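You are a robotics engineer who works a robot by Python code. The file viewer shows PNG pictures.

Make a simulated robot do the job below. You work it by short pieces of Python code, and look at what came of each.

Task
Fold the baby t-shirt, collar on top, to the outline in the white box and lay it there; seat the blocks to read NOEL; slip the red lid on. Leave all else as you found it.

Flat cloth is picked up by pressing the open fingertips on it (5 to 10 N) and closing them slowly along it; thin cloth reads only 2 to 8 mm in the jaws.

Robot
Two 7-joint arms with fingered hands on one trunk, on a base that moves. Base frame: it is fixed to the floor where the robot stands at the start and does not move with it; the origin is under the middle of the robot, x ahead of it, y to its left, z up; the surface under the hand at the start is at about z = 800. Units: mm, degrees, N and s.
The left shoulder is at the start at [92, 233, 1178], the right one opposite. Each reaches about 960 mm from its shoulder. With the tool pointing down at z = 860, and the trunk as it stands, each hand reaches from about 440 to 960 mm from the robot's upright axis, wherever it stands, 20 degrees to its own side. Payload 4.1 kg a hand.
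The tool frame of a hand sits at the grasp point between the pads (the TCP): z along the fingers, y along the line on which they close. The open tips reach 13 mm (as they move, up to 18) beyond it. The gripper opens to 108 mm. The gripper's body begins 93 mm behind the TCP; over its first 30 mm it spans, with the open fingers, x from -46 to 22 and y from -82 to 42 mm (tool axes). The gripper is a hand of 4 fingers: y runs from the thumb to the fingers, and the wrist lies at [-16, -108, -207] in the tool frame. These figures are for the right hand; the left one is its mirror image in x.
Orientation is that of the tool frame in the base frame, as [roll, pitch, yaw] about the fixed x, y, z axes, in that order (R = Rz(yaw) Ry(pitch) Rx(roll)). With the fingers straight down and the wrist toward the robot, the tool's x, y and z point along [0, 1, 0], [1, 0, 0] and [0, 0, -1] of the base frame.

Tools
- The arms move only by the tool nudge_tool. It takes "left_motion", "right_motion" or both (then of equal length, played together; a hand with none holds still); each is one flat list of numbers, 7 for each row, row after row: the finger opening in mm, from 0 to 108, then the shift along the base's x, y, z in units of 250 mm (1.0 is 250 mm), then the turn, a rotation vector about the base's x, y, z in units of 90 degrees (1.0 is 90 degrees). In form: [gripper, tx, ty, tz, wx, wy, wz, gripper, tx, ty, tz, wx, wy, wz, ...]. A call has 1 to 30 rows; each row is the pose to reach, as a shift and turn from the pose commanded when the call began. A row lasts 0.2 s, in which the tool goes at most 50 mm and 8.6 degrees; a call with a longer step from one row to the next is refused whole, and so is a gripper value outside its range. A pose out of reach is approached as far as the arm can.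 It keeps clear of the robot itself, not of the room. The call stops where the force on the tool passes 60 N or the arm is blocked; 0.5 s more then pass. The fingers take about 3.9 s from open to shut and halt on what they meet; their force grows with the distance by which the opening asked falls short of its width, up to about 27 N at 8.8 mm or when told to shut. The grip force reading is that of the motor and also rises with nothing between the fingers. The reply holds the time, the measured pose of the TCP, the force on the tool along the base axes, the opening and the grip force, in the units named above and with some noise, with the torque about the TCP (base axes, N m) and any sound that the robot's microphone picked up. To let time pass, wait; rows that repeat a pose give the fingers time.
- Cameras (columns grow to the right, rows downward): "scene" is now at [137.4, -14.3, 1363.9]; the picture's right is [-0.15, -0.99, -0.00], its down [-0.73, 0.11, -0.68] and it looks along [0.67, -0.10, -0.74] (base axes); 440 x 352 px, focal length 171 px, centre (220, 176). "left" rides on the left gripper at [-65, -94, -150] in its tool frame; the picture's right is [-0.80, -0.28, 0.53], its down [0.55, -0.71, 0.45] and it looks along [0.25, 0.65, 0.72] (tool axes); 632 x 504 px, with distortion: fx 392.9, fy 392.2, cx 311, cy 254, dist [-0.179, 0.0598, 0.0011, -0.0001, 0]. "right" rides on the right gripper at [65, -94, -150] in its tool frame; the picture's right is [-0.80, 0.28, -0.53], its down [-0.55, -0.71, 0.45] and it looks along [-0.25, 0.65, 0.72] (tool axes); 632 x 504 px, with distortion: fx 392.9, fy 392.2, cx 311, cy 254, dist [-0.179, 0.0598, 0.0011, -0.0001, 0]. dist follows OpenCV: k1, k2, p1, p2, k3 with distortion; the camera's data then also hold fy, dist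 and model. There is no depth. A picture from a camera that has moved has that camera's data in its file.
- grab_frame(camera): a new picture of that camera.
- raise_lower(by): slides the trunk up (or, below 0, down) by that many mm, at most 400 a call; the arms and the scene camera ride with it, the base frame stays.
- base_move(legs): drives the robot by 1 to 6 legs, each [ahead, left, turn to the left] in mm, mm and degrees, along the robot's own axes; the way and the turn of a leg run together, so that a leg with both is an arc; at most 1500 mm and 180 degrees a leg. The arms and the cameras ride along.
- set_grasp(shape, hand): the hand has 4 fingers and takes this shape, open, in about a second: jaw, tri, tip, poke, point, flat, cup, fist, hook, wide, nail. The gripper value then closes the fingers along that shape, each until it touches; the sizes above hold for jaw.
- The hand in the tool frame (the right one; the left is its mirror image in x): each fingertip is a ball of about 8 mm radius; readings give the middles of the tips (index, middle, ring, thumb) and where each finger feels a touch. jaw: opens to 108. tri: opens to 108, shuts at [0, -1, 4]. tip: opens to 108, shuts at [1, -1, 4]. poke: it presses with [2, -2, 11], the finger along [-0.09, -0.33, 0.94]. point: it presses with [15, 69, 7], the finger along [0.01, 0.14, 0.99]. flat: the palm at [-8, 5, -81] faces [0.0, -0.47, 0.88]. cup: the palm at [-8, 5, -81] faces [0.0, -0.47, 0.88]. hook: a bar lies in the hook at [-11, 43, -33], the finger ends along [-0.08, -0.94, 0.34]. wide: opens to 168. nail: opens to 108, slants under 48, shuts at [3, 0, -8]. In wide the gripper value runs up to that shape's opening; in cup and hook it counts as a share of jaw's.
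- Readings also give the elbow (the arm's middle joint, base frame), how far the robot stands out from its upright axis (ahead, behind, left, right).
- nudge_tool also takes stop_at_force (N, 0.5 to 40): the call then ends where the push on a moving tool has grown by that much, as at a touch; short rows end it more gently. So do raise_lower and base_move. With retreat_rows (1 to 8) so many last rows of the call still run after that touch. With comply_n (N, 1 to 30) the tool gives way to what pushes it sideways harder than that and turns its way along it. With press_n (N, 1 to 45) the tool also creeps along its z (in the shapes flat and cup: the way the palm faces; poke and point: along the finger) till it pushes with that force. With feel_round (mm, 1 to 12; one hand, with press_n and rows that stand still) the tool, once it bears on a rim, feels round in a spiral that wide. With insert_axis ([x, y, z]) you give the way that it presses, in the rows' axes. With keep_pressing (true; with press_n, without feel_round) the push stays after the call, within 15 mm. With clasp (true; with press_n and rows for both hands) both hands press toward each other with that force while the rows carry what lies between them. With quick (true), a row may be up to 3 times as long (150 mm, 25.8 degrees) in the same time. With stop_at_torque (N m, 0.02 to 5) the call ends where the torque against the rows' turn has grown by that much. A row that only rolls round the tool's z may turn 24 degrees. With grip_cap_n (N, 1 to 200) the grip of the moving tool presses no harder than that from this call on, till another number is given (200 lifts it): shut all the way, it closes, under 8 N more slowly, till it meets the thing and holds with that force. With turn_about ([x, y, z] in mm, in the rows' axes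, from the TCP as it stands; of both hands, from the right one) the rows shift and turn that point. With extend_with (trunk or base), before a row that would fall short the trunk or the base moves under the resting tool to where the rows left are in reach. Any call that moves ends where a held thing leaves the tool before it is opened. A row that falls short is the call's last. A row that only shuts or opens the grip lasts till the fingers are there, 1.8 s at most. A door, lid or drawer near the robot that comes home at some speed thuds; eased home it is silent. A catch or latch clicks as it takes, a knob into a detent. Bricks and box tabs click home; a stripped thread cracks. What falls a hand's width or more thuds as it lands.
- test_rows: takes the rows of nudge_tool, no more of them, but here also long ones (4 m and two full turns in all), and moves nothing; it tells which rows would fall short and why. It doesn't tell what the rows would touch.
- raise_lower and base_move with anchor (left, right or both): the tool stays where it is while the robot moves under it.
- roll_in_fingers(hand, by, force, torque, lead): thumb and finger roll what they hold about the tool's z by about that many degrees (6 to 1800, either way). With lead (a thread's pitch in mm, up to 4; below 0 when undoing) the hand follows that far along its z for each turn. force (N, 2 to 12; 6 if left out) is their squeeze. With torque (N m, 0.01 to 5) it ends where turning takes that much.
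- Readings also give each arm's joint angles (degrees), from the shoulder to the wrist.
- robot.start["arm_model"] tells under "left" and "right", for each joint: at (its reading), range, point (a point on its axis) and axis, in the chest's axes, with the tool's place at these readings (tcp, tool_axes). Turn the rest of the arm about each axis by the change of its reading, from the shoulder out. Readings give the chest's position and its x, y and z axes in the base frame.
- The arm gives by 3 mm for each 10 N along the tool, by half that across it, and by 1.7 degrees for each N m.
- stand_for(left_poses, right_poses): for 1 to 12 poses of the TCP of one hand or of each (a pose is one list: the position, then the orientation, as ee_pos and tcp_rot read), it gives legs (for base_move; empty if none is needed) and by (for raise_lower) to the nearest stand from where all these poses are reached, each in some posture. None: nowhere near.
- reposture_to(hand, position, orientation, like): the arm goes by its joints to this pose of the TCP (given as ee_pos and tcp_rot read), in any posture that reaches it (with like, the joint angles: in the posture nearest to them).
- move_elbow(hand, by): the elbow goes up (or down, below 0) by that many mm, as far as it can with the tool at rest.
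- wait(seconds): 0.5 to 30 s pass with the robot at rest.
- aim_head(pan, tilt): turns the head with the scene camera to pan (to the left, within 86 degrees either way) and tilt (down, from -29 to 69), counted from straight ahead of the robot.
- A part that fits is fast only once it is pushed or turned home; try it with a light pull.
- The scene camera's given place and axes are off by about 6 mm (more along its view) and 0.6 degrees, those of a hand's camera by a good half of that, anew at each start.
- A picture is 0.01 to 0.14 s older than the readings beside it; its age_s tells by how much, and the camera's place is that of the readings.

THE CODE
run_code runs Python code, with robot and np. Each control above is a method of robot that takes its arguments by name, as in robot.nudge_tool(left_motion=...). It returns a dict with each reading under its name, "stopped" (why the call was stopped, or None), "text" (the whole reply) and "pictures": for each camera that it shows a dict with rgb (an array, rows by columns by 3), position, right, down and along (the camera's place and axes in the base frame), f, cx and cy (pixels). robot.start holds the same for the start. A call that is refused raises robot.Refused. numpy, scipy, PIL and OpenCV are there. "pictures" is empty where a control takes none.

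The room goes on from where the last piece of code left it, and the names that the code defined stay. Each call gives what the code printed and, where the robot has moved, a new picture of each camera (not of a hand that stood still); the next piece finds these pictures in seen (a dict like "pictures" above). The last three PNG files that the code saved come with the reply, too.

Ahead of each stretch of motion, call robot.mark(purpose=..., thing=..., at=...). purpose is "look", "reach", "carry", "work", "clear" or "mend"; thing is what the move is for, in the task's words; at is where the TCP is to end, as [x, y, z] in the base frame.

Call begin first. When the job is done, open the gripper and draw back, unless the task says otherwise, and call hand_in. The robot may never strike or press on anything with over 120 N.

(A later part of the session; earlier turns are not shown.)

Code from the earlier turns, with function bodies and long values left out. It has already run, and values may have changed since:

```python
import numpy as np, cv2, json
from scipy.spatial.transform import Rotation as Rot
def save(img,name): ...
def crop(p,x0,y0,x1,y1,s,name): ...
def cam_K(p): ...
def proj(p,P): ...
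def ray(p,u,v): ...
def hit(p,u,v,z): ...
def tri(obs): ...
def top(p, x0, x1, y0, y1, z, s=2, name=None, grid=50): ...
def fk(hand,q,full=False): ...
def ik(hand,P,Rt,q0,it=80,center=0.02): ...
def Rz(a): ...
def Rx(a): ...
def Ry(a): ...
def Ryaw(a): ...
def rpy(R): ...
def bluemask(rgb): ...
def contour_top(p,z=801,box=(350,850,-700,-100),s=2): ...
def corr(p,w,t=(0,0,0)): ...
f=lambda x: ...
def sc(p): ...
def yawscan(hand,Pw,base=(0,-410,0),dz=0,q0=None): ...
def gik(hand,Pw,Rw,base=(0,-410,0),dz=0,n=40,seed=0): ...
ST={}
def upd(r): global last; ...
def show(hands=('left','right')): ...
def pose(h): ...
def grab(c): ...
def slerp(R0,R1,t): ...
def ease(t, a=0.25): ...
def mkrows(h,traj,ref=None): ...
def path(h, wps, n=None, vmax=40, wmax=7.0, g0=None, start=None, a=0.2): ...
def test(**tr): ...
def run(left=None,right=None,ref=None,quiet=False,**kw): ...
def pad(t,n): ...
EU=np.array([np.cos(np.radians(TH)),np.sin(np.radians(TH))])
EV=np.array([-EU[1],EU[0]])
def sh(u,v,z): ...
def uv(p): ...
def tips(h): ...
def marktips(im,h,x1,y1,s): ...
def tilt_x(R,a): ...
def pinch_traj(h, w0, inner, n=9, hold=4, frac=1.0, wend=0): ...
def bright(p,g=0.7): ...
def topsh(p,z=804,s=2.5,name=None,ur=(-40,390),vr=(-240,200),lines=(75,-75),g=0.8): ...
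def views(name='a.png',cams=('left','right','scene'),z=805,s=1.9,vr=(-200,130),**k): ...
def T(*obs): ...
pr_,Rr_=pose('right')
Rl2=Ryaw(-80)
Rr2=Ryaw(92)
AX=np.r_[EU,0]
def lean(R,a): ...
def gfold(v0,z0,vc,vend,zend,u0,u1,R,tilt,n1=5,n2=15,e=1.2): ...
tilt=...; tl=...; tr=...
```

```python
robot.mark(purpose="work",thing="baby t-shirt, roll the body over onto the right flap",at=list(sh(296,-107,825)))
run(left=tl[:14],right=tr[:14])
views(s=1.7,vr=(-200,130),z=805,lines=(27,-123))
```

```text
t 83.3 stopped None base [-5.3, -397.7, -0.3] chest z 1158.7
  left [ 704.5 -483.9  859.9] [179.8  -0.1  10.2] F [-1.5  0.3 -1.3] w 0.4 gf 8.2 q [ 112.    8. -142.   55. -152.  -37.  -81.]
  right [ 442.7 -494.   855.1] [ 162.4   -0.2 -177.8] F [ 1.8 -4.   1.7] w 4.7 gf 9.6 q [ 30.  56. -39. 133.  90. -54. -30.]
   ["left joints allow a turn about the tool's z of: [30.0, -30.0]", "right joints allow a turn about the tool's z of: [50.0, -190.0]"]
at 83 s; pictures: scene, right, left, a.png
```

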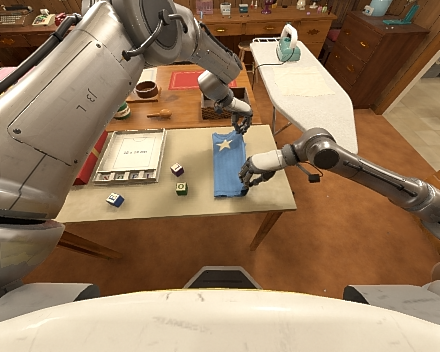

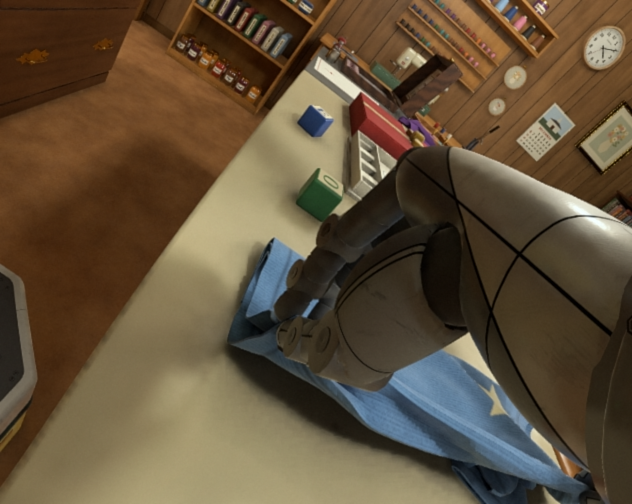

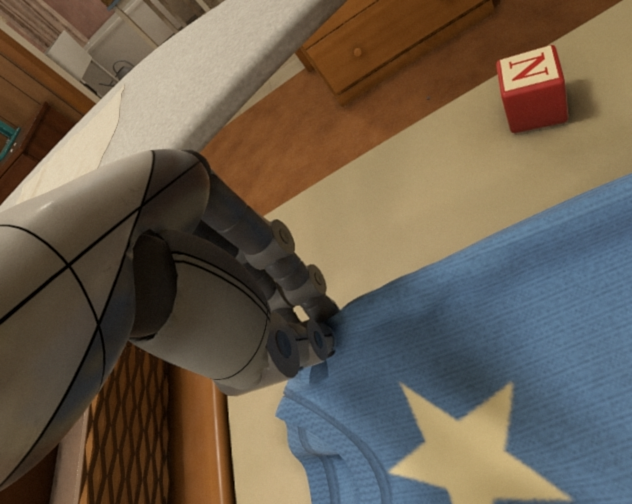

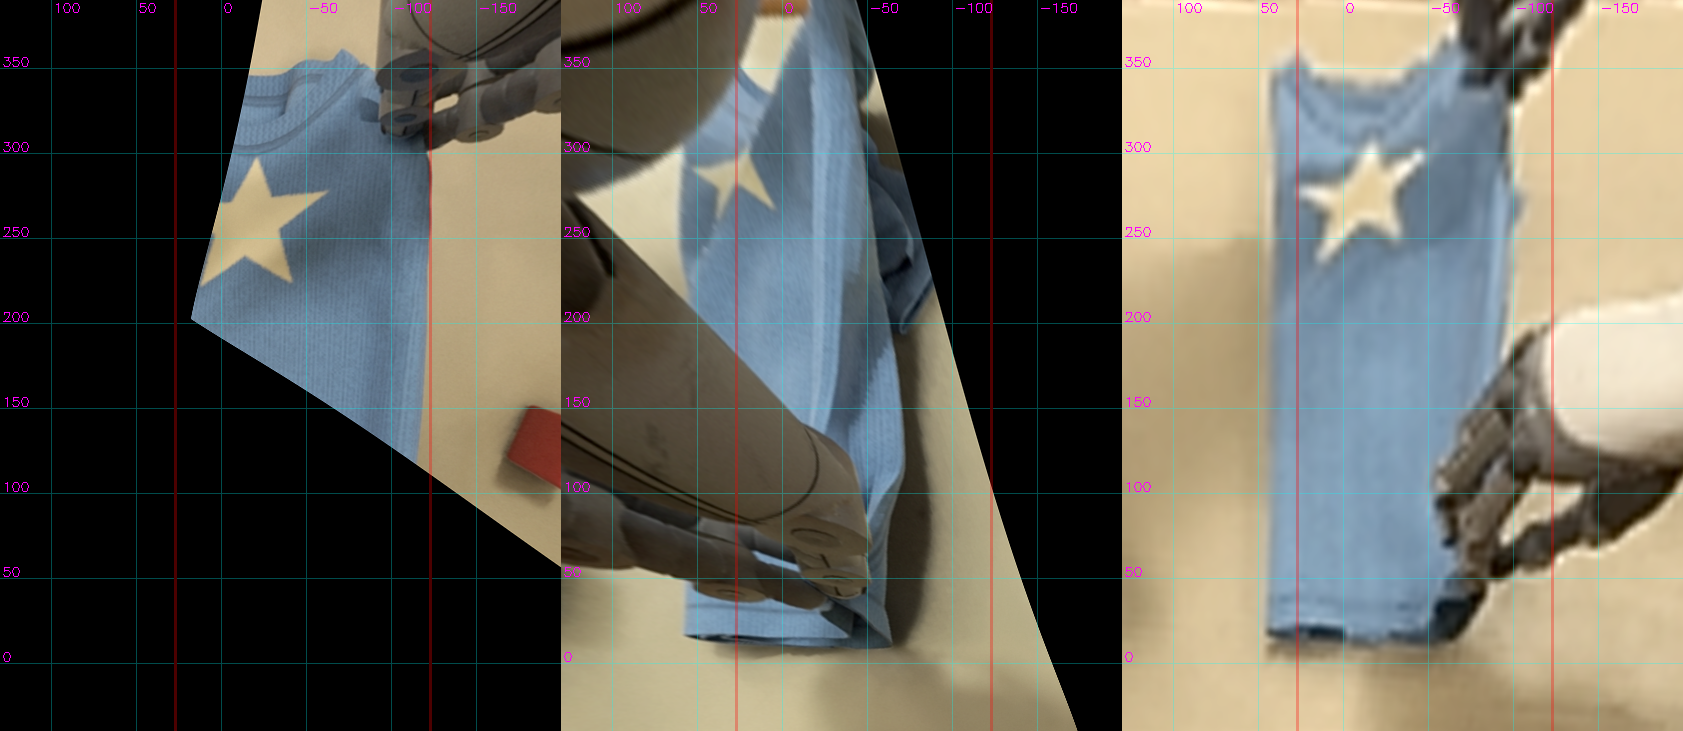

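```python
tl=path('left',[(0,sh(295,-108,864),Rl2),(0,sh(296,-116,845),Rl2),(0,sh(296,-116,826),Rl2)],n=10,g0=0)
tr=path('right',[(0,sh(34,-102,860),lean(Rr2,21)),(0,sh(35,-110,843),lean(Rr2,24)),(0,sh(35,-110,826),lean(Rr2,25))],n=10,g0=0)
r=test(left=tl,right=tr)
run(left=tl,right=tr)
views(s=1.7,vr=(-200,130),z=808,lines=(30,-120))
```

```text
every row is in reach
left fingertips at the last pose, as now bent (base frame): [[700.0, -524.0, 821.0], [718.0, -520.0, 822.0], [734.0, -513.0, 825.0], [705.0, -511.0, 823.0]]
right fingertips at the last pose, as now bent (base frame): [[437.0, -515.0, 826.0], [455.0, -514.0, 827.0], [474.0, -519.0, 828.0], [445.0, -528.0, 822.0]]
t 86.6 stopped None base [-5.3, -397.6, -0.3] chest z 1158.7
  left [ 708.1 -516.4  825.4] [179.9   0.   10.1] F [-0.7  1.6 -0.8] w 0.4 gf 8.4 q [ 107.    3. -142.   46. -154.  -38.  -78.]
  right [ 446.8 -523.2  826.3] [ 155.    -0.5 -178.1] F [ 0.6 -6.4  1.3] w 4.7 gf 8.9 q [ 22.  57. -34. 127. 103. -52. -48.]
   ["left joints allow a turn about the tool's z of: [20.0, -20.0]", "right joints allow a turn about the tool's z of: [120.0, -180.0]"]
at 87 s; pictures: scene, right, left, a.png
```

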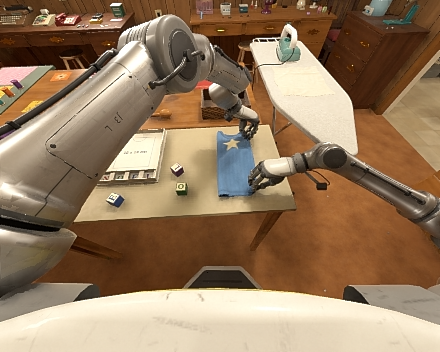

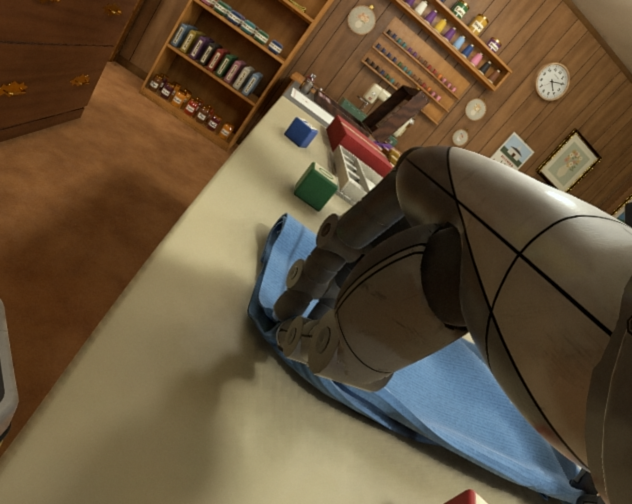

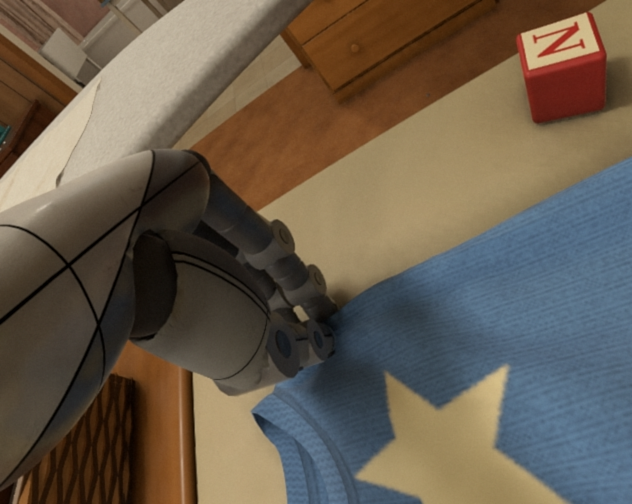

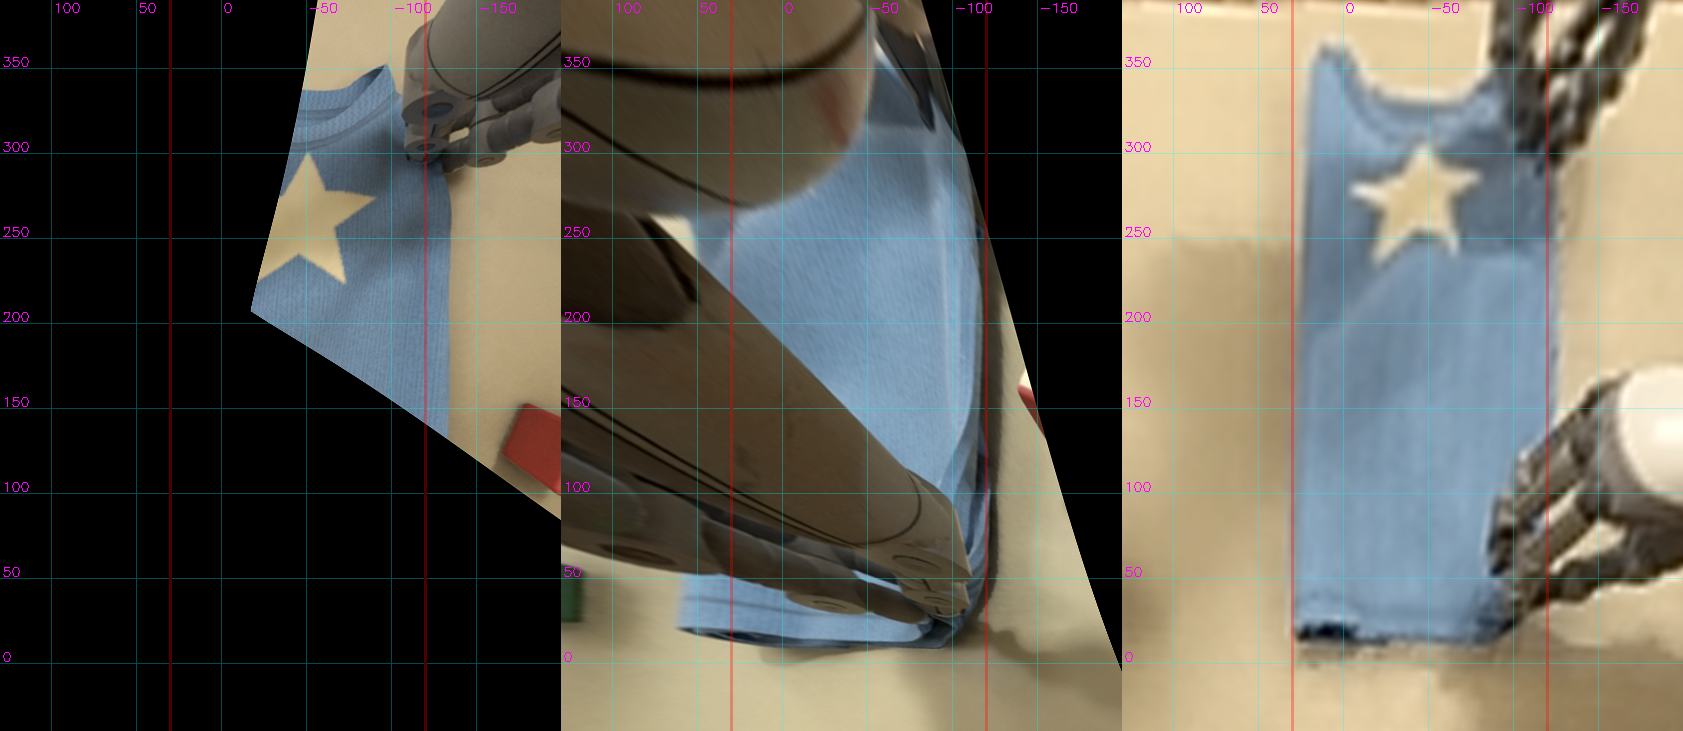

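```python
robot.mark(purpose="clear",thing="baby t-shirt",at=list(sh(290,-116,875)))
pl_,Rl_=pose('left'); pr_,Rr_=pose('right')
tl=[(10,pl_+[0,-1,1],Rl_),(16,pl_+[0,-3,2],Rl_),(20,pl_+[0,-4,3],Rl_),(22,pl_+[0,-5,6],Rl_),(24,pl_+[0,-4,16],Rl_),(28,pl_+[-3,0,32],Rl_),(32,pl_+[-8,6,46],Rl_)]
tr=[(10,pr_+[0,-1,1],Rr_),(16,pr_+[0,-3,2],Rr_),(20,pr_+[0,-5,4],Rr_),(22,pr_+[0,-8,8],Rr_),(24,pr_+[0,-11,18],lean(Rr_,-2)),(28,pr_+[2,-13,34],lean(Rr_,-6)),(32,pr_+[6,-14,48],lean(Rr_,-11))]
r=test(left=tl,right=tr)
run(left=tl,right=tr)
views(s=1.7,vr=(-200,130),z=808,lines=(23,-127))
for hand,Pw,a in [('left',sh(182,3,815),-22),('right',sh(182,-107,815),28)]:
    print(hand)
    for q,mg,el in gik(hand,Pw,Ryaw(a),base=(-4,-398,0),n=25)[:5]: print('   ',q,round(mg),el)
```

```text
every row is in reach
left fingertips at the last pose, as now bent (base frame): [[692.0, -518.0, 867.0], [710.0, -514.0, 868.0], [726.0, -507.0, 871.0], [697.0, -505.0, 869.0]]
right fingertips at the last pose, as now bent (base frame): [[443.0, -530.0, 872.0], [461.0, -528.0, 873.0], [480.0, -532.0, 875.0], [451.0, -543.0, 871.0]]
t 88.5 stopped None base [-5.3, -397.6, -0.3] chest z 1158.6
  left [ 699.9 -509.7  871.8] [179.9   0.   10.2] F [-3.2 -1.  -1.8] w 29.5 gf 0.1 q [ 113.    6. -142.   54. -152.  -37.  -78.]
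  right [ 453.2 -537.3  875. ] [ 166.    -0.4 -178.3] F [ 0.6 -4.8  0.9] w 30.2 gf 0.0 q [ 32.  62. -36. 133.  97. -58. -32.]
   ["left joints allow a turn about the tool's z of: [30.0, -20.0]", "right joints allow a turn about the tool's z of: [40.0, -180.0]"]
left
    [  86.4   37.1  -94.7   98.9 -129.9   52.5 -103.3] 34 [ 453.3  -59.4 1184.8]
    [ 60.6  36.2 -78.7 113.9  29.3 -72.2  75. ] 30 [ 408.4  -17.2 1029. ]
    [ 34.4  14.  -44.4 110.   14.  -90.5  38.8] 25 [ 308.9 -111.2  862. ]
right
    [  80.1   55.1  -93.6  103.2 -125.3   40.4 -123.4] 39 [ 399.5 -848.3 1185.6]
    [ 52.8  52.8 -72.3 119.4  34.  -60.1  59.2] 25 [ 346.9 -879.8 1044.7]
    [  23.6    8.2    1.5  107.  -157.9   94.1  165.6] 6 [ 252.  -678.   825.1]
at 88 s; pictures: scene, right, left, a.png
```

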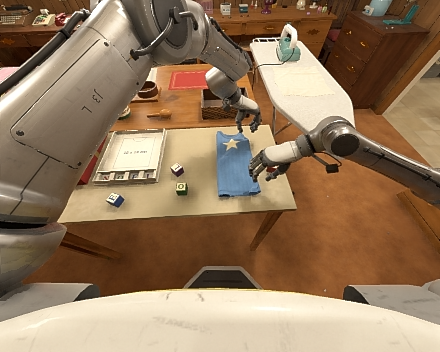

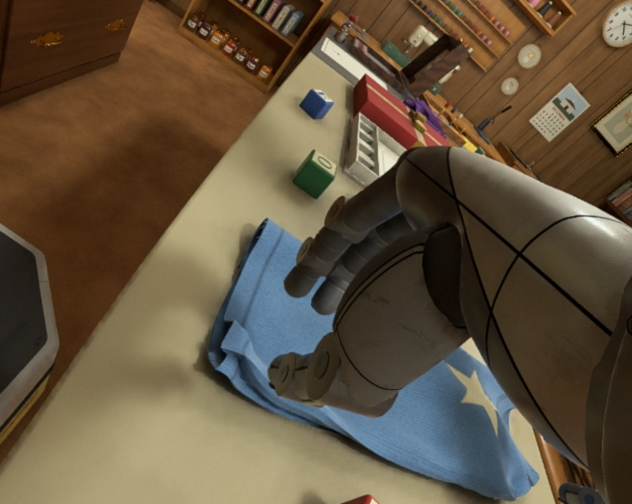

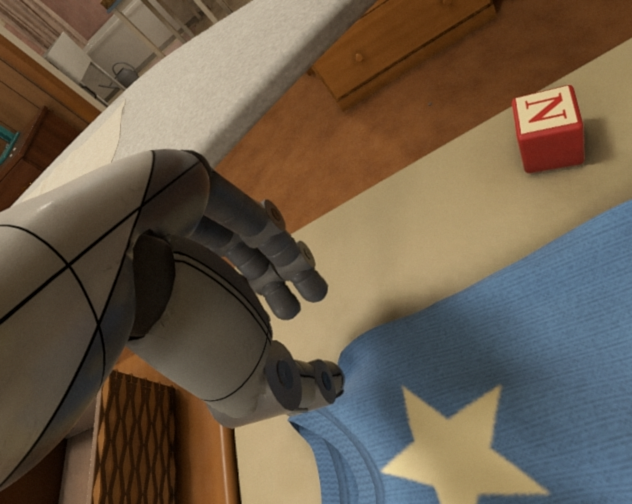

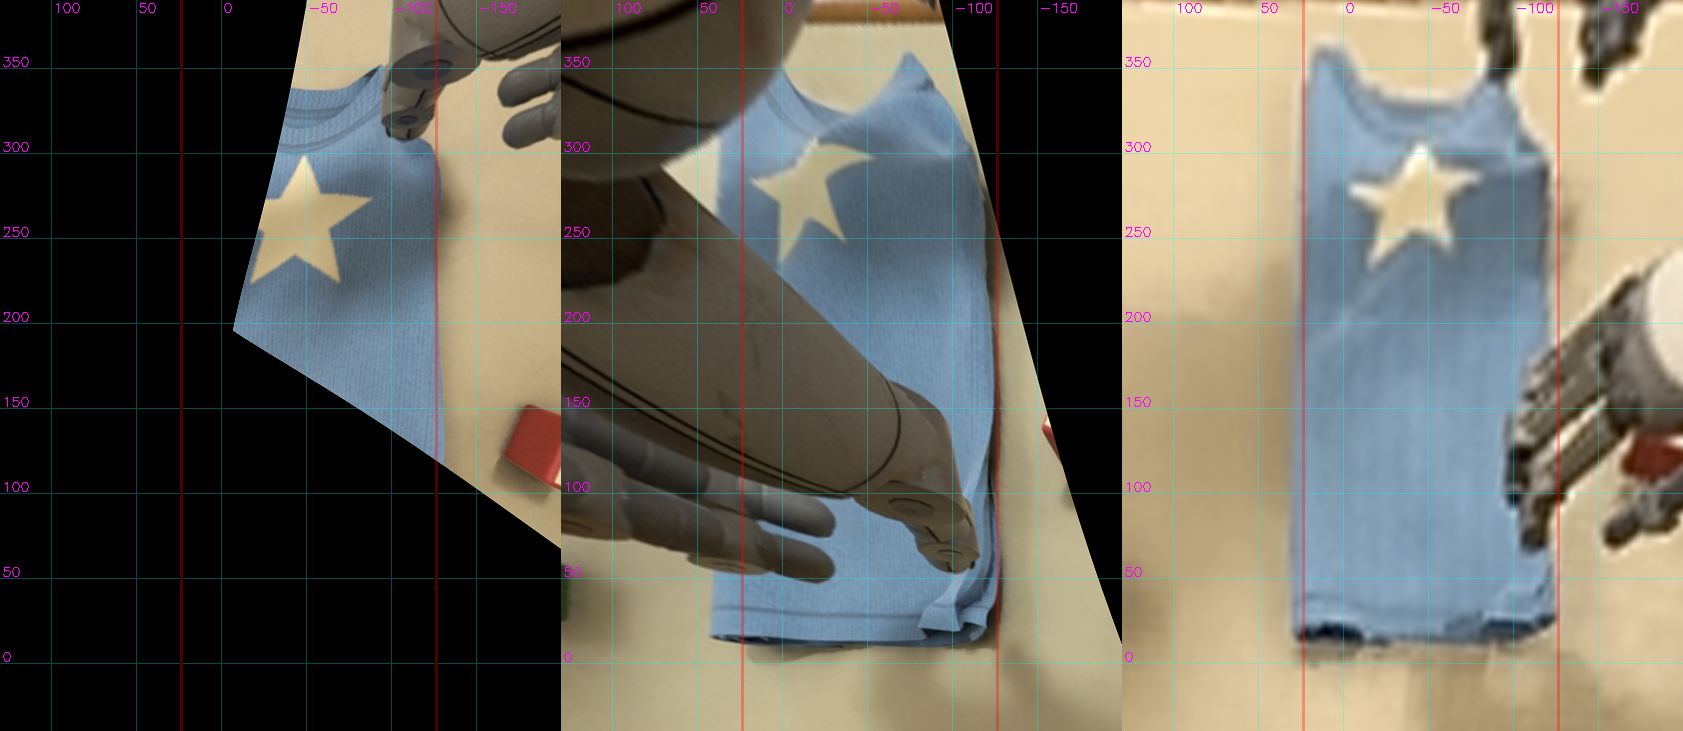

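```python
P8={'scene':sc(seen['scene']),'left':seen['left'],'right':seen['right']}
crop(bright(P8['right'],0.9),190,200,560,504,4,'a.png')
print('star tips')
T((P8['left'],501,385),(P8['right'],465,403))
T((P8['left'],402,386),(P8['right'],497,436))
T((P8['left'],546,484),(P8['right'],446,362))
T((P8['left'],290,422),(P8['right'],537,477))
YL,YR=-22,28
tl=path('left',[(44,sh(215,0,885),Ryaw(-40)),(44,sh(182,3,865),Ryaw(YL))],n=14)
tr=path('right',[(44,sh(120,-125,885),Ryaw(60)),(44,sh(182,-107,865),Ryaw(YR))],n=14)
test(left=tl+[(44,sh(182,3,815),Ryaw(YL)),(0,sh(182,3,1030),Ryaw(YL))],right=tr+[(44,sh(182,-107,815),Ryaw(YR)),(0,sh(182,-107,1030),Ryaw(YR))])
```

```text
star tips
[221.2 -62.7 831.9] [ 629.8 -466.7  831.9] [1.7, 1.7]
[263.9 -78.1 831.3] [ 673.2 -479.7  831.3] [4.0, 4.0]
[219.3 -18.  821.9] [ 625.5 -422.1  821.9] [4.4, 4.4]
[340.9 -85.9 818.2] [ 750.6 -483.3  818.2] [3.5, 3.5]
every row is in reach
left fingertips at the last pose, as now bent (base frame): [[606.0, -420.0, 1026.0], [613.0, -403.0, 1026.0], [619.0, -387.0, 1030.0], [565.0, -392.0, 1027.0]]
right fingertips at the last pose, as now bent (base frame): [[609.0, -494.0, 1025.0], [617.0, -510.0, 1025.0], [626.0, -525.0, 1030.0], [572.0, -525.0, 1026.0]]
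at 88 s; pictures: scene, a.png
```

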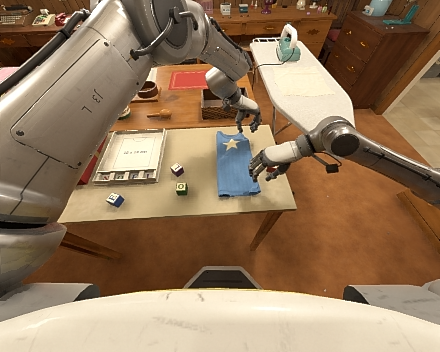

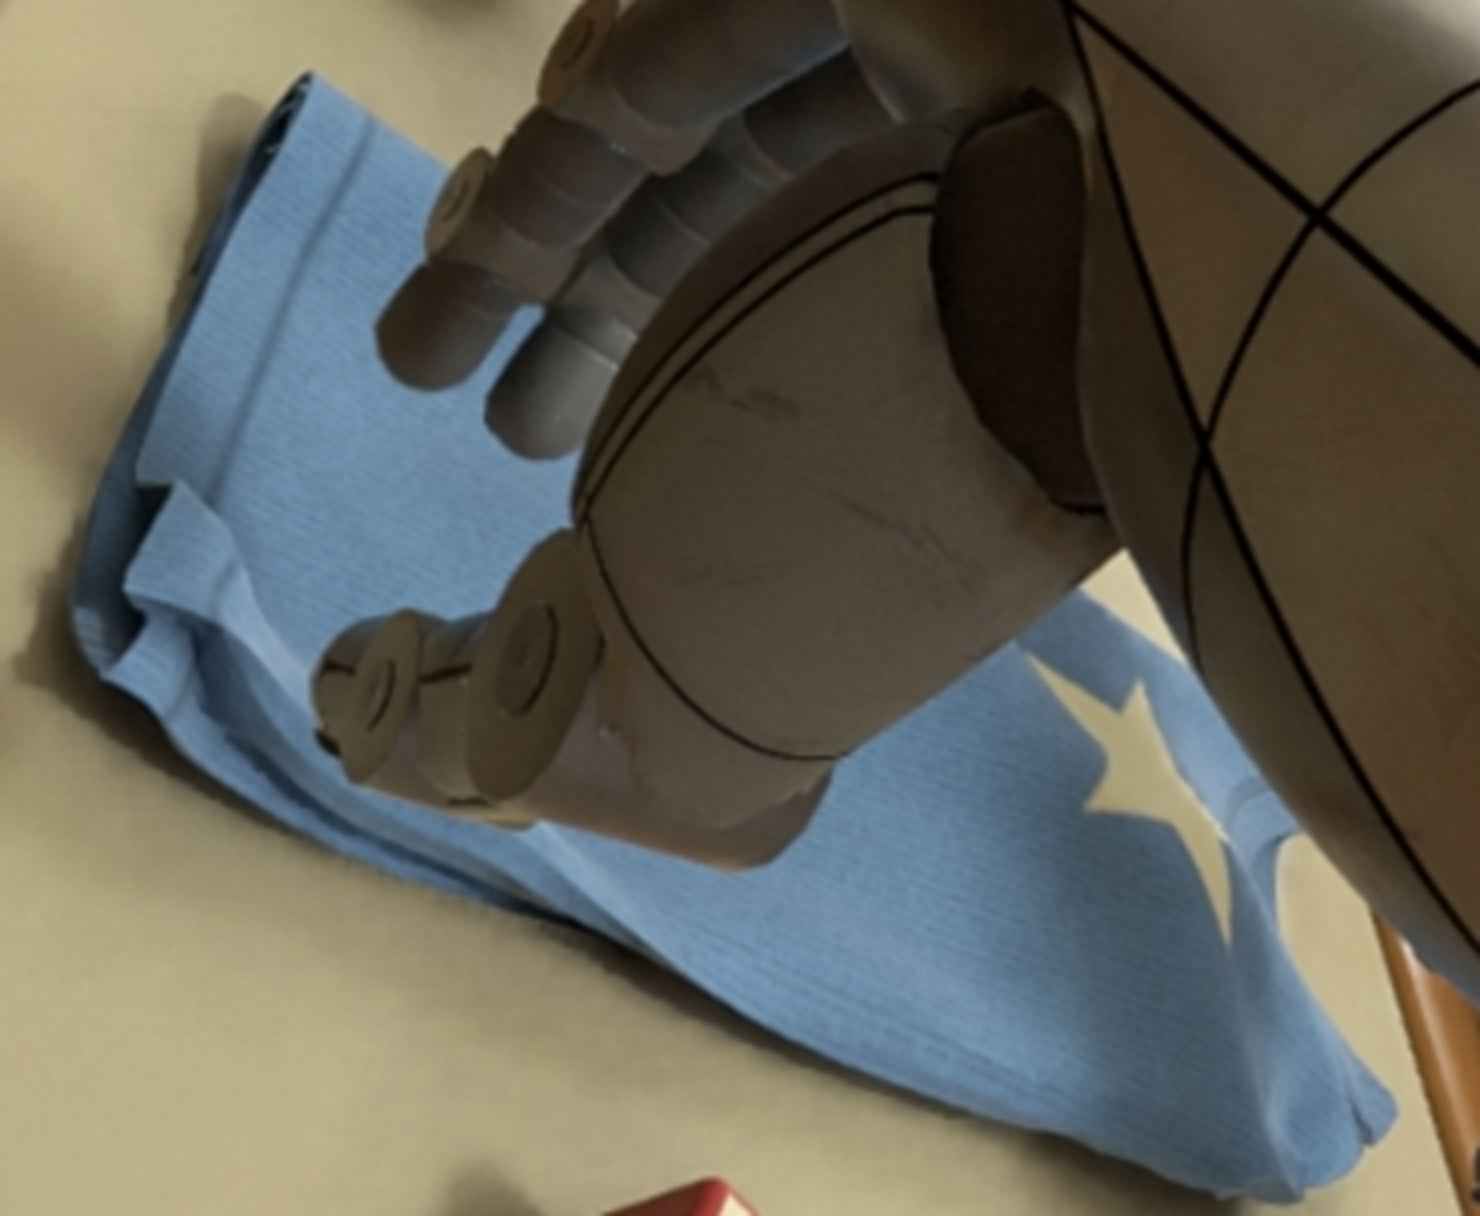

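```python
robot.mark(purpose="reach",thing="baby t-shirt, middle of the strip",at=list(sh(180,0,815)))
YL,YR=-23,29
tl=path('left',[(40,sh(225,-10,888),Ryaw(-45)),(40,sh(180,10,866),Ryaw(YL))],n=14)
tr=path('right',[(40,sh(110,-135,885),Ryaw(62)),(40,sh(180,-114,866),Ryaw(YR))],n=14)
r=test(left=tl,right=tr)
run(left=tl,right=tr)
views(s=1.7,vr=(-200,130),z=810,lines=(23,-127))
crop(seen['scene'],170,90,310,230,7,'b.png')
```

```text
every row is in reach
left fingertips at the last pose, as now bent (base frame): [[603.0, -413.0, 862.0], [610.0, -397.0, 862.0], [617.0, -381.0, 866.0], [563.0, -385.0, 863.0]]
right fingertips at the last pose, as now bent (base frame): [[607.0, -501.0, 861.0], [615.0, -517.0, 861.0], [625.0, -532.0, 866.0], [570.0, -533.0, 862.0]]
t 91.6 stopped None base [-5.3, -397.7, -0.3] chest z 1158.7
  left [ 584.9 -396.2  865.7] [179.9   0.2  66.9] F [-0.7  1.6 -0.7] w 38.2 gf 0.1 q [ 120.   27. -129.  105. -129.   29.  -69.]
  right [ 591.4 -519.2  865.4] [-180.    -0.1  119.1] F [-0.5 -0.7 -0.9] w 37.8 gf 0.1 q [ 41.  44. -47. 125.  38. -79.  42.]
   ["left joints allow a turn about the tool's z of: [130.0, -90.0]", "right joints allow a turn about the tool's z of: [50.0, -200.0]"]
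at 92 s; pictures: scene, right, left, a.png, b.png
```

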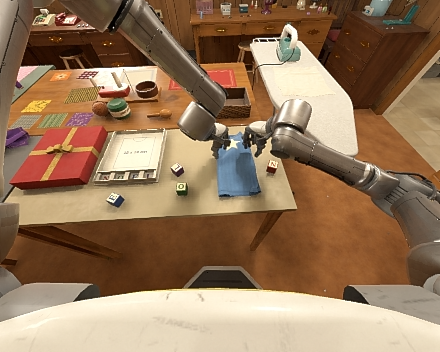

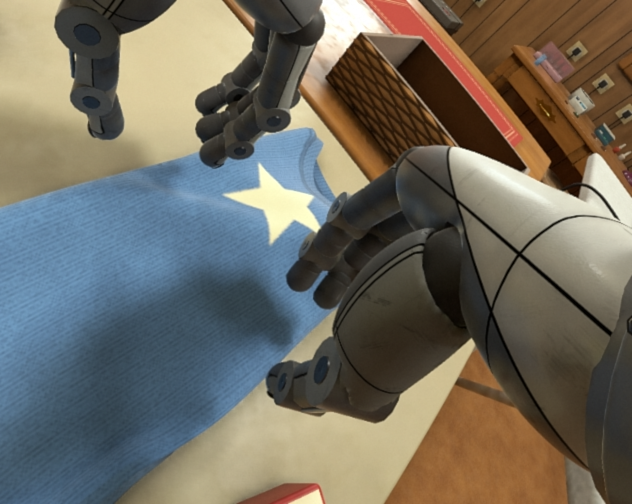

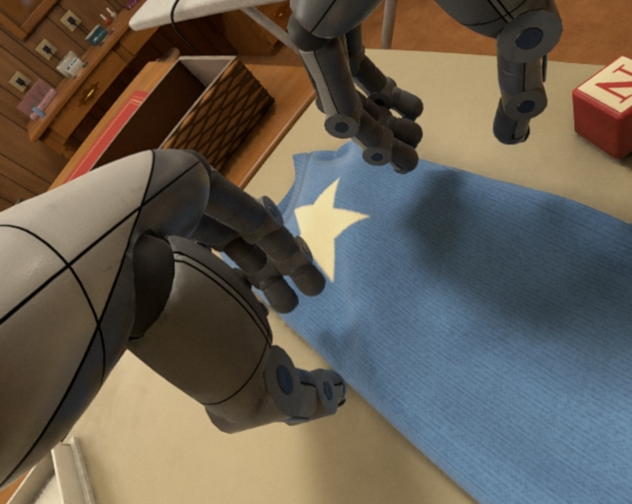

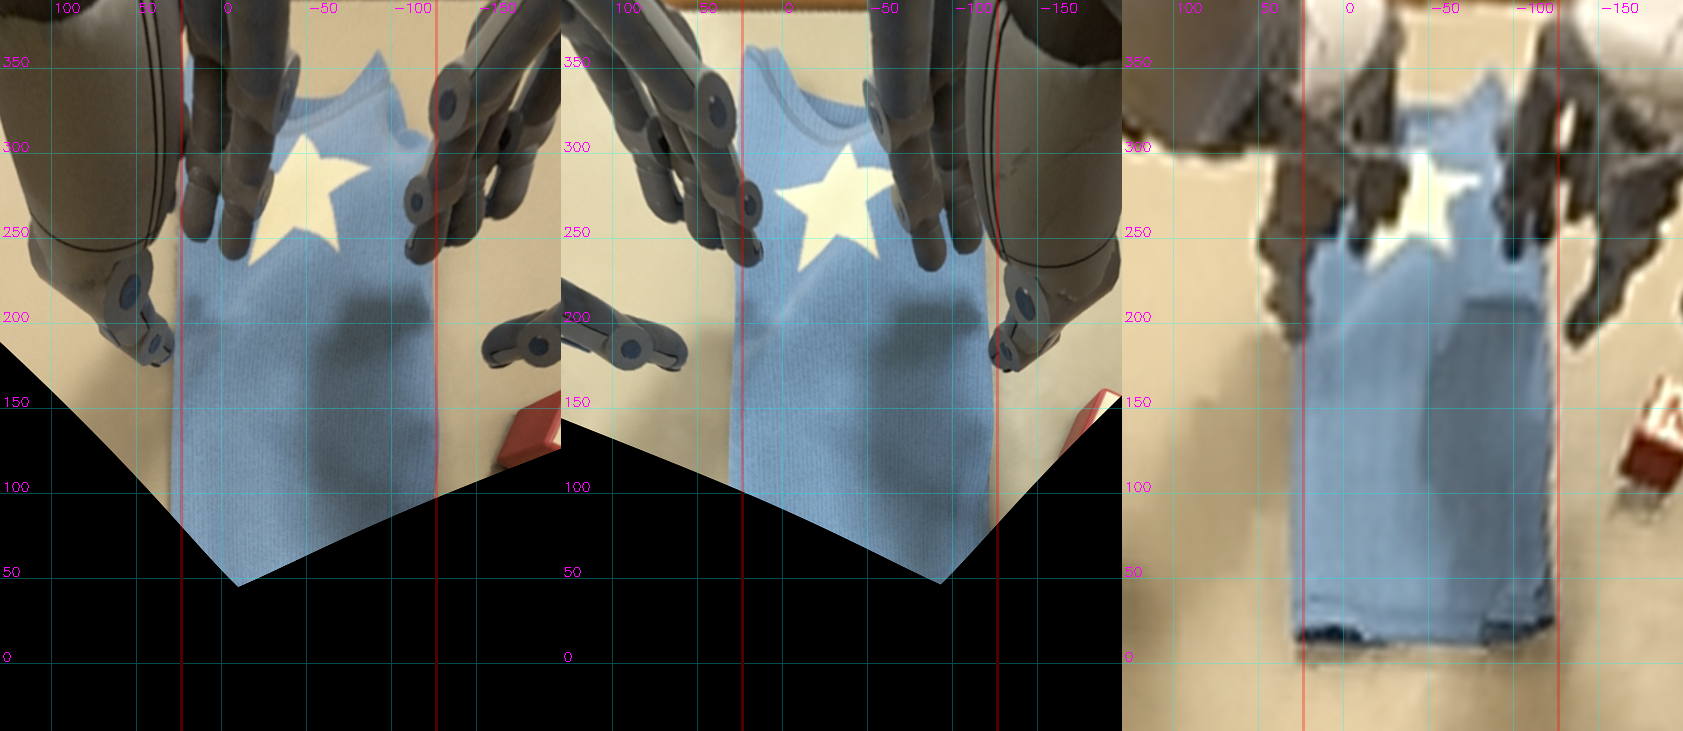

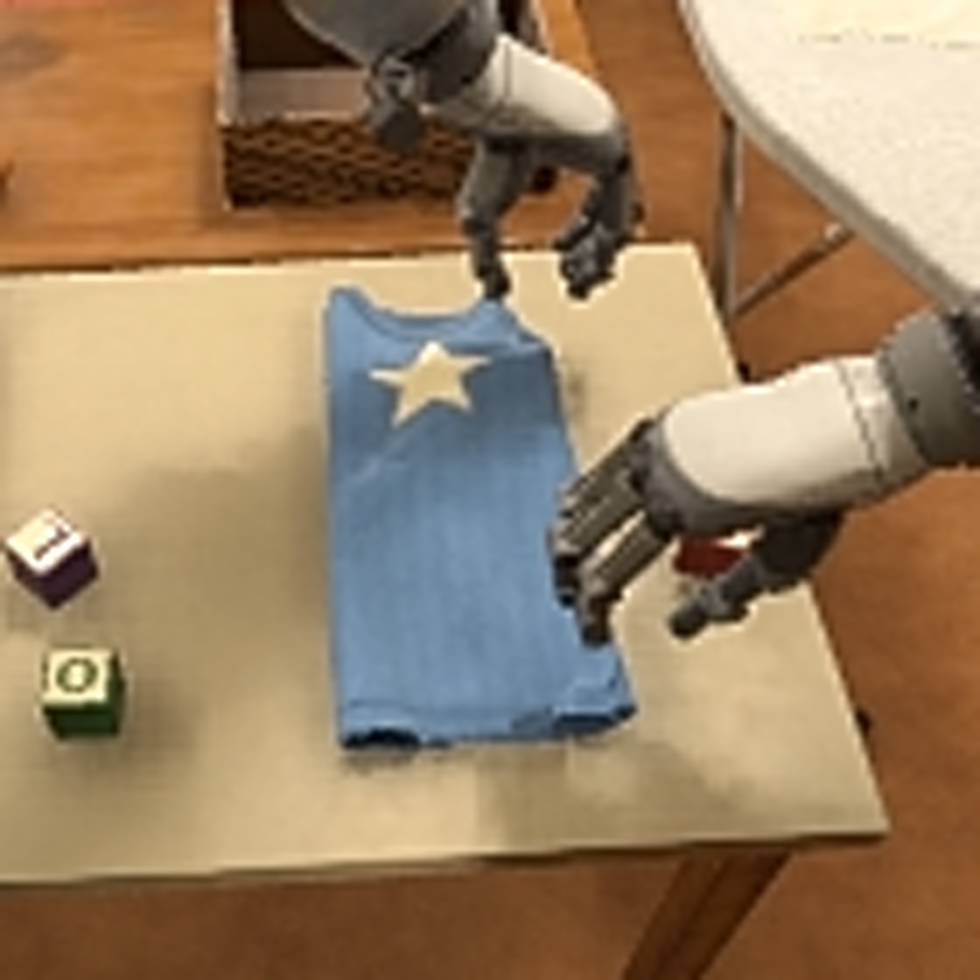

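```python
p=grab('scene'); c=crop(p,180,90,310,190,9,'a.png')
for h in('left','right'):
    q=grab(h); print(h,q['position'],proj(p,q['position']))
print('cam gap',np.linalg.norm(grab('left')['position']-grab('right')['position']))
```

```text
left [ 472.5 -417.2 1016.5] [227.9 142.7]
right [ 477.2 -507.8 1016.3] [260.8 141.1]
cam gap 90.72204803684717
at 92 s; pictures: a.png
```

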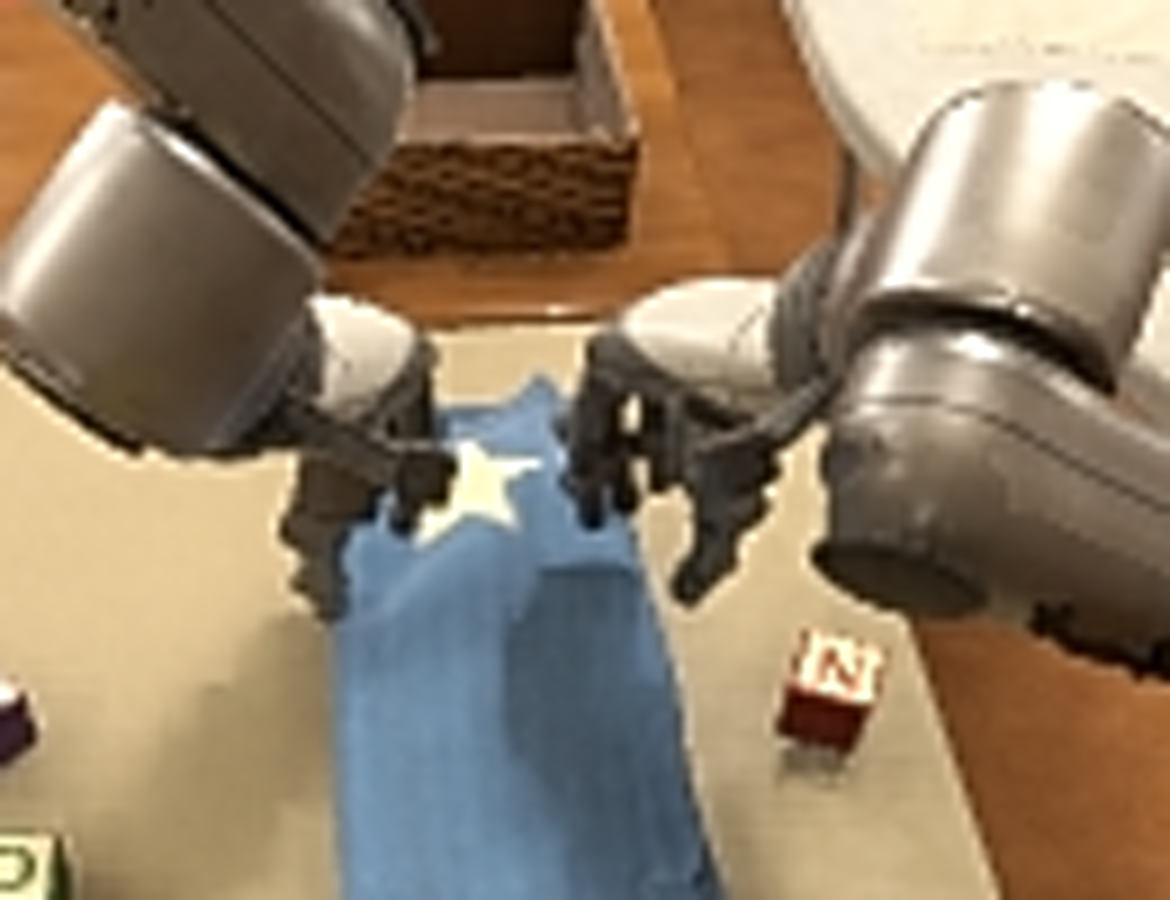

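```python
RLc=tilt_x(Ryaw(YL),-1.0); RRc=tilt_x(Ryaw(YR),-1.0)
pL=sh(180,2,825); pR=sh(180,-98,825)
tl=path('left',[(42,pL,RLc)],n=6); tr=path('right',[(42,pR,RRc)],n=6)
r=test(left=tl,right=tr)
run(left=tl,right=tr)
run(left=[(42,pL,RLc)]*8,right=[(42,pR,RRc)]*8,ref={'left':(pL,RLc),'right':(pR,RRc)},press_n=7)
print([np.r_[uv(t),t[2]] for t in tips('left')],[np.r_[uv(t),t[2]] for t in tips('right')])
```

```text
every row is in reach
left fingertips at the last pose, as now bent (base frame): [[607.0, -423.0, 821.0], [614.0, -406.0, 821.0], [621.0, -391.0, 825.0], [560.0, -392.0, 821.0]]
right fingertips at the last pose, as now bent (base frame): [[609.0, -484.0, 822.0], [618.0, -500.0, 822.0], [628.0, -515.0, 826.0], [567.0, -520.0, 822.0]]
t 93.3 stopped None base [-5.3, -397.7, -0.3] chest z 1158.7
  left [ 584.2 -404.2  825.1] [179.3  -0.3  66.7] F [-0.8  1.9  0.6] w 40.7 gf 0.0 q [ 113.   25. -126.  103. -134.   34.  -67.]
  right [ 590.1 -504.4  824.9] [179.2   0.2 119.2] F [-0.3 -0.1 -0.1] w 41.0 gf 0.0 q [ 38.  41. -50. 122.  32. -76.  42.]
   ["left joints allow a turn about the tool's z of: [130.0, -50.0]", "right joints allow a turn about the tool's z of: [40.0, -190.0]"]
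t 95.2 stopped None base [-5.3, -397.7, -0.3] chest z 1158.8
  left [ 584.6 -404.4  816.1] [179.2  -0.4  66.8] F [1.2 1.6 8.2] w 41.8 gf 0.1 q [ 112.   24. -126.  102. -135.   34.  -67.]
  right [ 589.9 -504.2  815.1] [179.2   0.3 119.2] F [ 0.8 -1.8  7.1] w 42.5 gf 0.0 q [ 37.  41. -50. 121.  31. -75.  42.]
   ['left_mean force: [0.34, 1.65, 3.21]', 'right_mean force: [0.17, -0.69, 3.6]', "left joints allow a turn about the tool's z of: [130.0, -50.0]", "right joints allow a turn about the tool's z of: [40.0, -190.0]"]
[array([201.3, -18.2, 812.9]), array([208.6,  -1.8, 812.6]), array([217.6,  13.4, 816.7]), array([154.7,  16.6, 812.6])] [array([201.7, -77.1, 811. ]), array([208.6, -93.8, 810.9]), array([ 217.6, -109.7,  815.3]), array([ 154.2, -111.6,  812. ])]
at 95 s; pictures: scene, right, left
```

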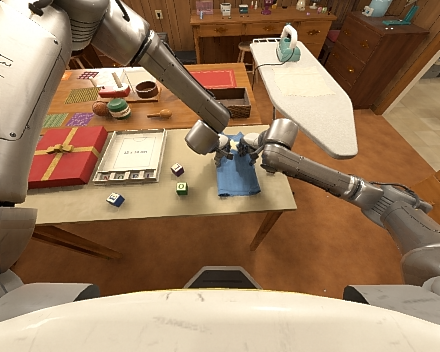

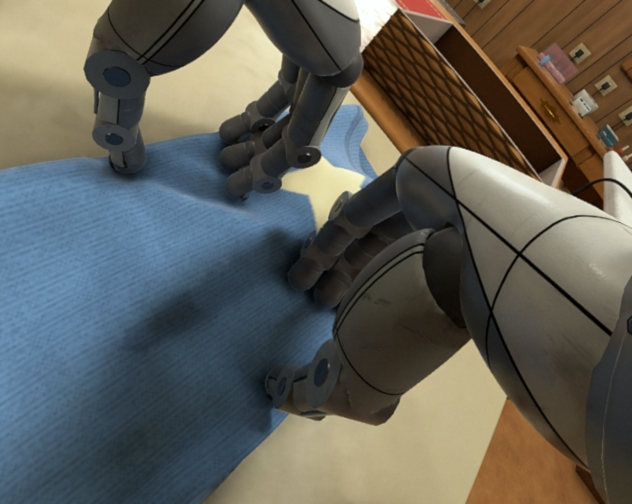

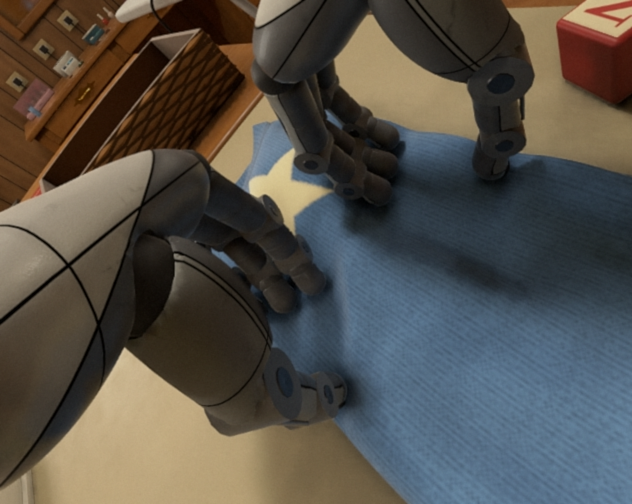

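```python
robot.mark(purpose="work",thing="baby t-shirt, pinch the middle crease",at=list(sh(180,-1,815)))
pl_,Rl_=pose('left'); pr_,Rr_=pose('right'); V3=np.r_[EV,0]; n=12
tl=pad([(42*(1-k/n),pl_-V3*3.5*k/n,Rl_) for k in range(1,n+1)],n+3)
tr=pad([(42*(1-k/n),pr_+V3*3.5*k/n,Rr_) for k in range(1,n+1)],n+3)
run(left=tl,right=tr,press_n=7,grip_cap_n=9)
print(ST['left_fingertips'],ST['right_fingertips'])
```

```text
t 99.8 stopped None base [-5.2, -397.7, -0.3] chest z 1158.8
  left [ 585.2 -407.7  814.8] [179.   -0.3  66.8] F [1.9 2.  8. ] w 14.8 gf 8.8 q [ 112.   24. -126.  102. -135.   34.  -67.]
  right [ 590.4 -500.7  813.6] [178.7   0.2 119.2] F [ 1.3 -0.9  7.8] w 9.7 gf 9.3 q [ 37.  40. -51. 120.  30. -74.  42.]
   ['left_mean force: [1.65, 1.95, 7.86]', 'right_mean force: [1.03, -1.27, 7.68]', "left joints allow a turn about the tool's z of: [130.0, -40.0]", "right joints allow a turn about the tool's z of: [30.0, -190.0]"]
[[-8.0, 11.8, 2.8], [9.3, 15.5, 2.3], [26.2, 11.4, 0.5], [-1.0, -8.3, 1.1]] [[7.8, 9.5, 2.7], [-9.8, 12.0, 3.5], [-26.7, 8.1, 0.6], [0.9, -6.9, 1.0]]
at 100 s; pictures: scene, right, left
```

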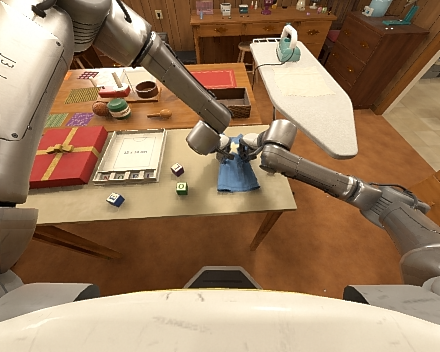

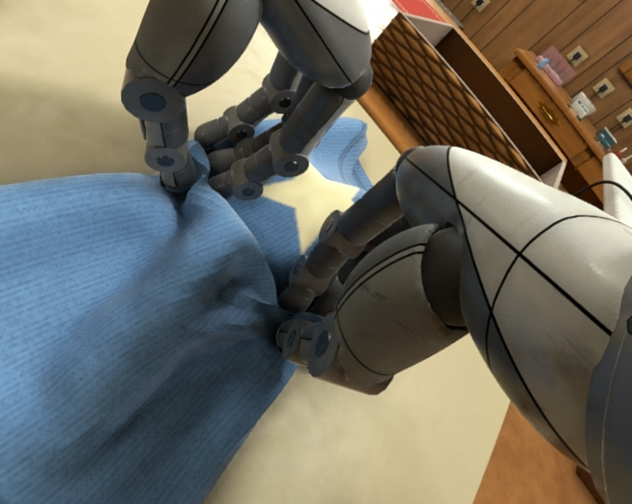

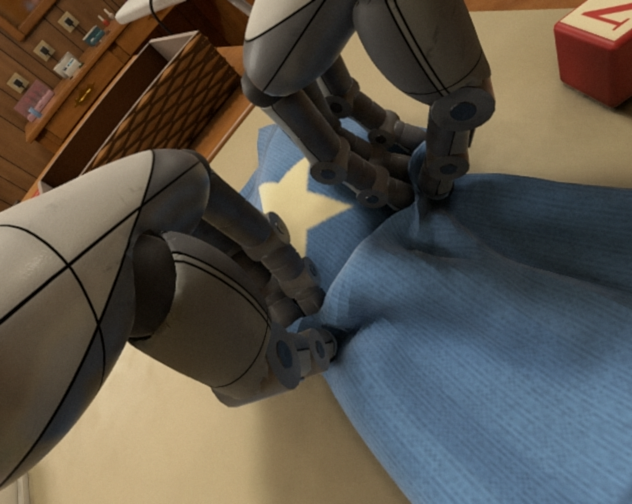

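```python
robot.mark(purpose="carry",thing="baby t-shirt",at=list(sh(180,3,1045)))
pl_,Rl_=pose('left'); pr_,Rr_=pose('right')
RLh=Ryaw(-21); RRh=Ryaw(27)
tl=path('left',[(0,sh(180,3,880),RLh),(0,sh(180,3,1045),RLh)],n=20,g0=0)
tr=path('right',[(0,sh(180,-99,880),RRh),(0,sh(180,-99,1045),RRh)],n=20,g0=0)
r=test(left=tl,right=tr)
if r['text'].startswith('every'):
    run(left=tl,right=tr,ref={'left':(pl_-[0,0,2.3],Rl_),'right':(pr_-[0,0,2.3],Rr_)})
    crop(grab('scene'),170,70,320,220,7,'a.png')
```

```text
every row is in reach
left fingertips at the last pose, as now bent (base frame): [[592.0, -415.0, 1037.0], [603.0, -400.0, 1038.0], [605.0, -382.0, 1040.0], [577.0, -402.0, 1039.0]]
right fingertips at the last pose, as now bent (base frame): [[596.0, -494.0, 1038.0], [605.0, -509.0, 1037.0], [610.0, -526.0, 1040.0], [584.0, -508.0, 1040.0]]
t 104.5 stopped None base [-5.3, -397.6, -0.3] chest z 1157.4
  left [ 584.7 -403.  1044.2] [-179.9    0.    69.2] F [ 0.3  0.3 -0.6] w 9.4 gf 9.2 q [ 132.   42. -123.  103.  -86.   33. -112.]
  right [ 589.8 -505.7 1043.2] [-179.7   -0.1  116.7] F [-0.1  0.8  0.2] w 7.2 gf 9.2 q [ 59.  44. -36. 128.  58. -98.  50.]
   ["left joints allow a turn about the tool's z of: [30.0, -40.0]", "right joints allow a turn about the tool's z of: [40.0, -200.0]"]
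at 105 s; pictures: scene, right, left, a.png
```

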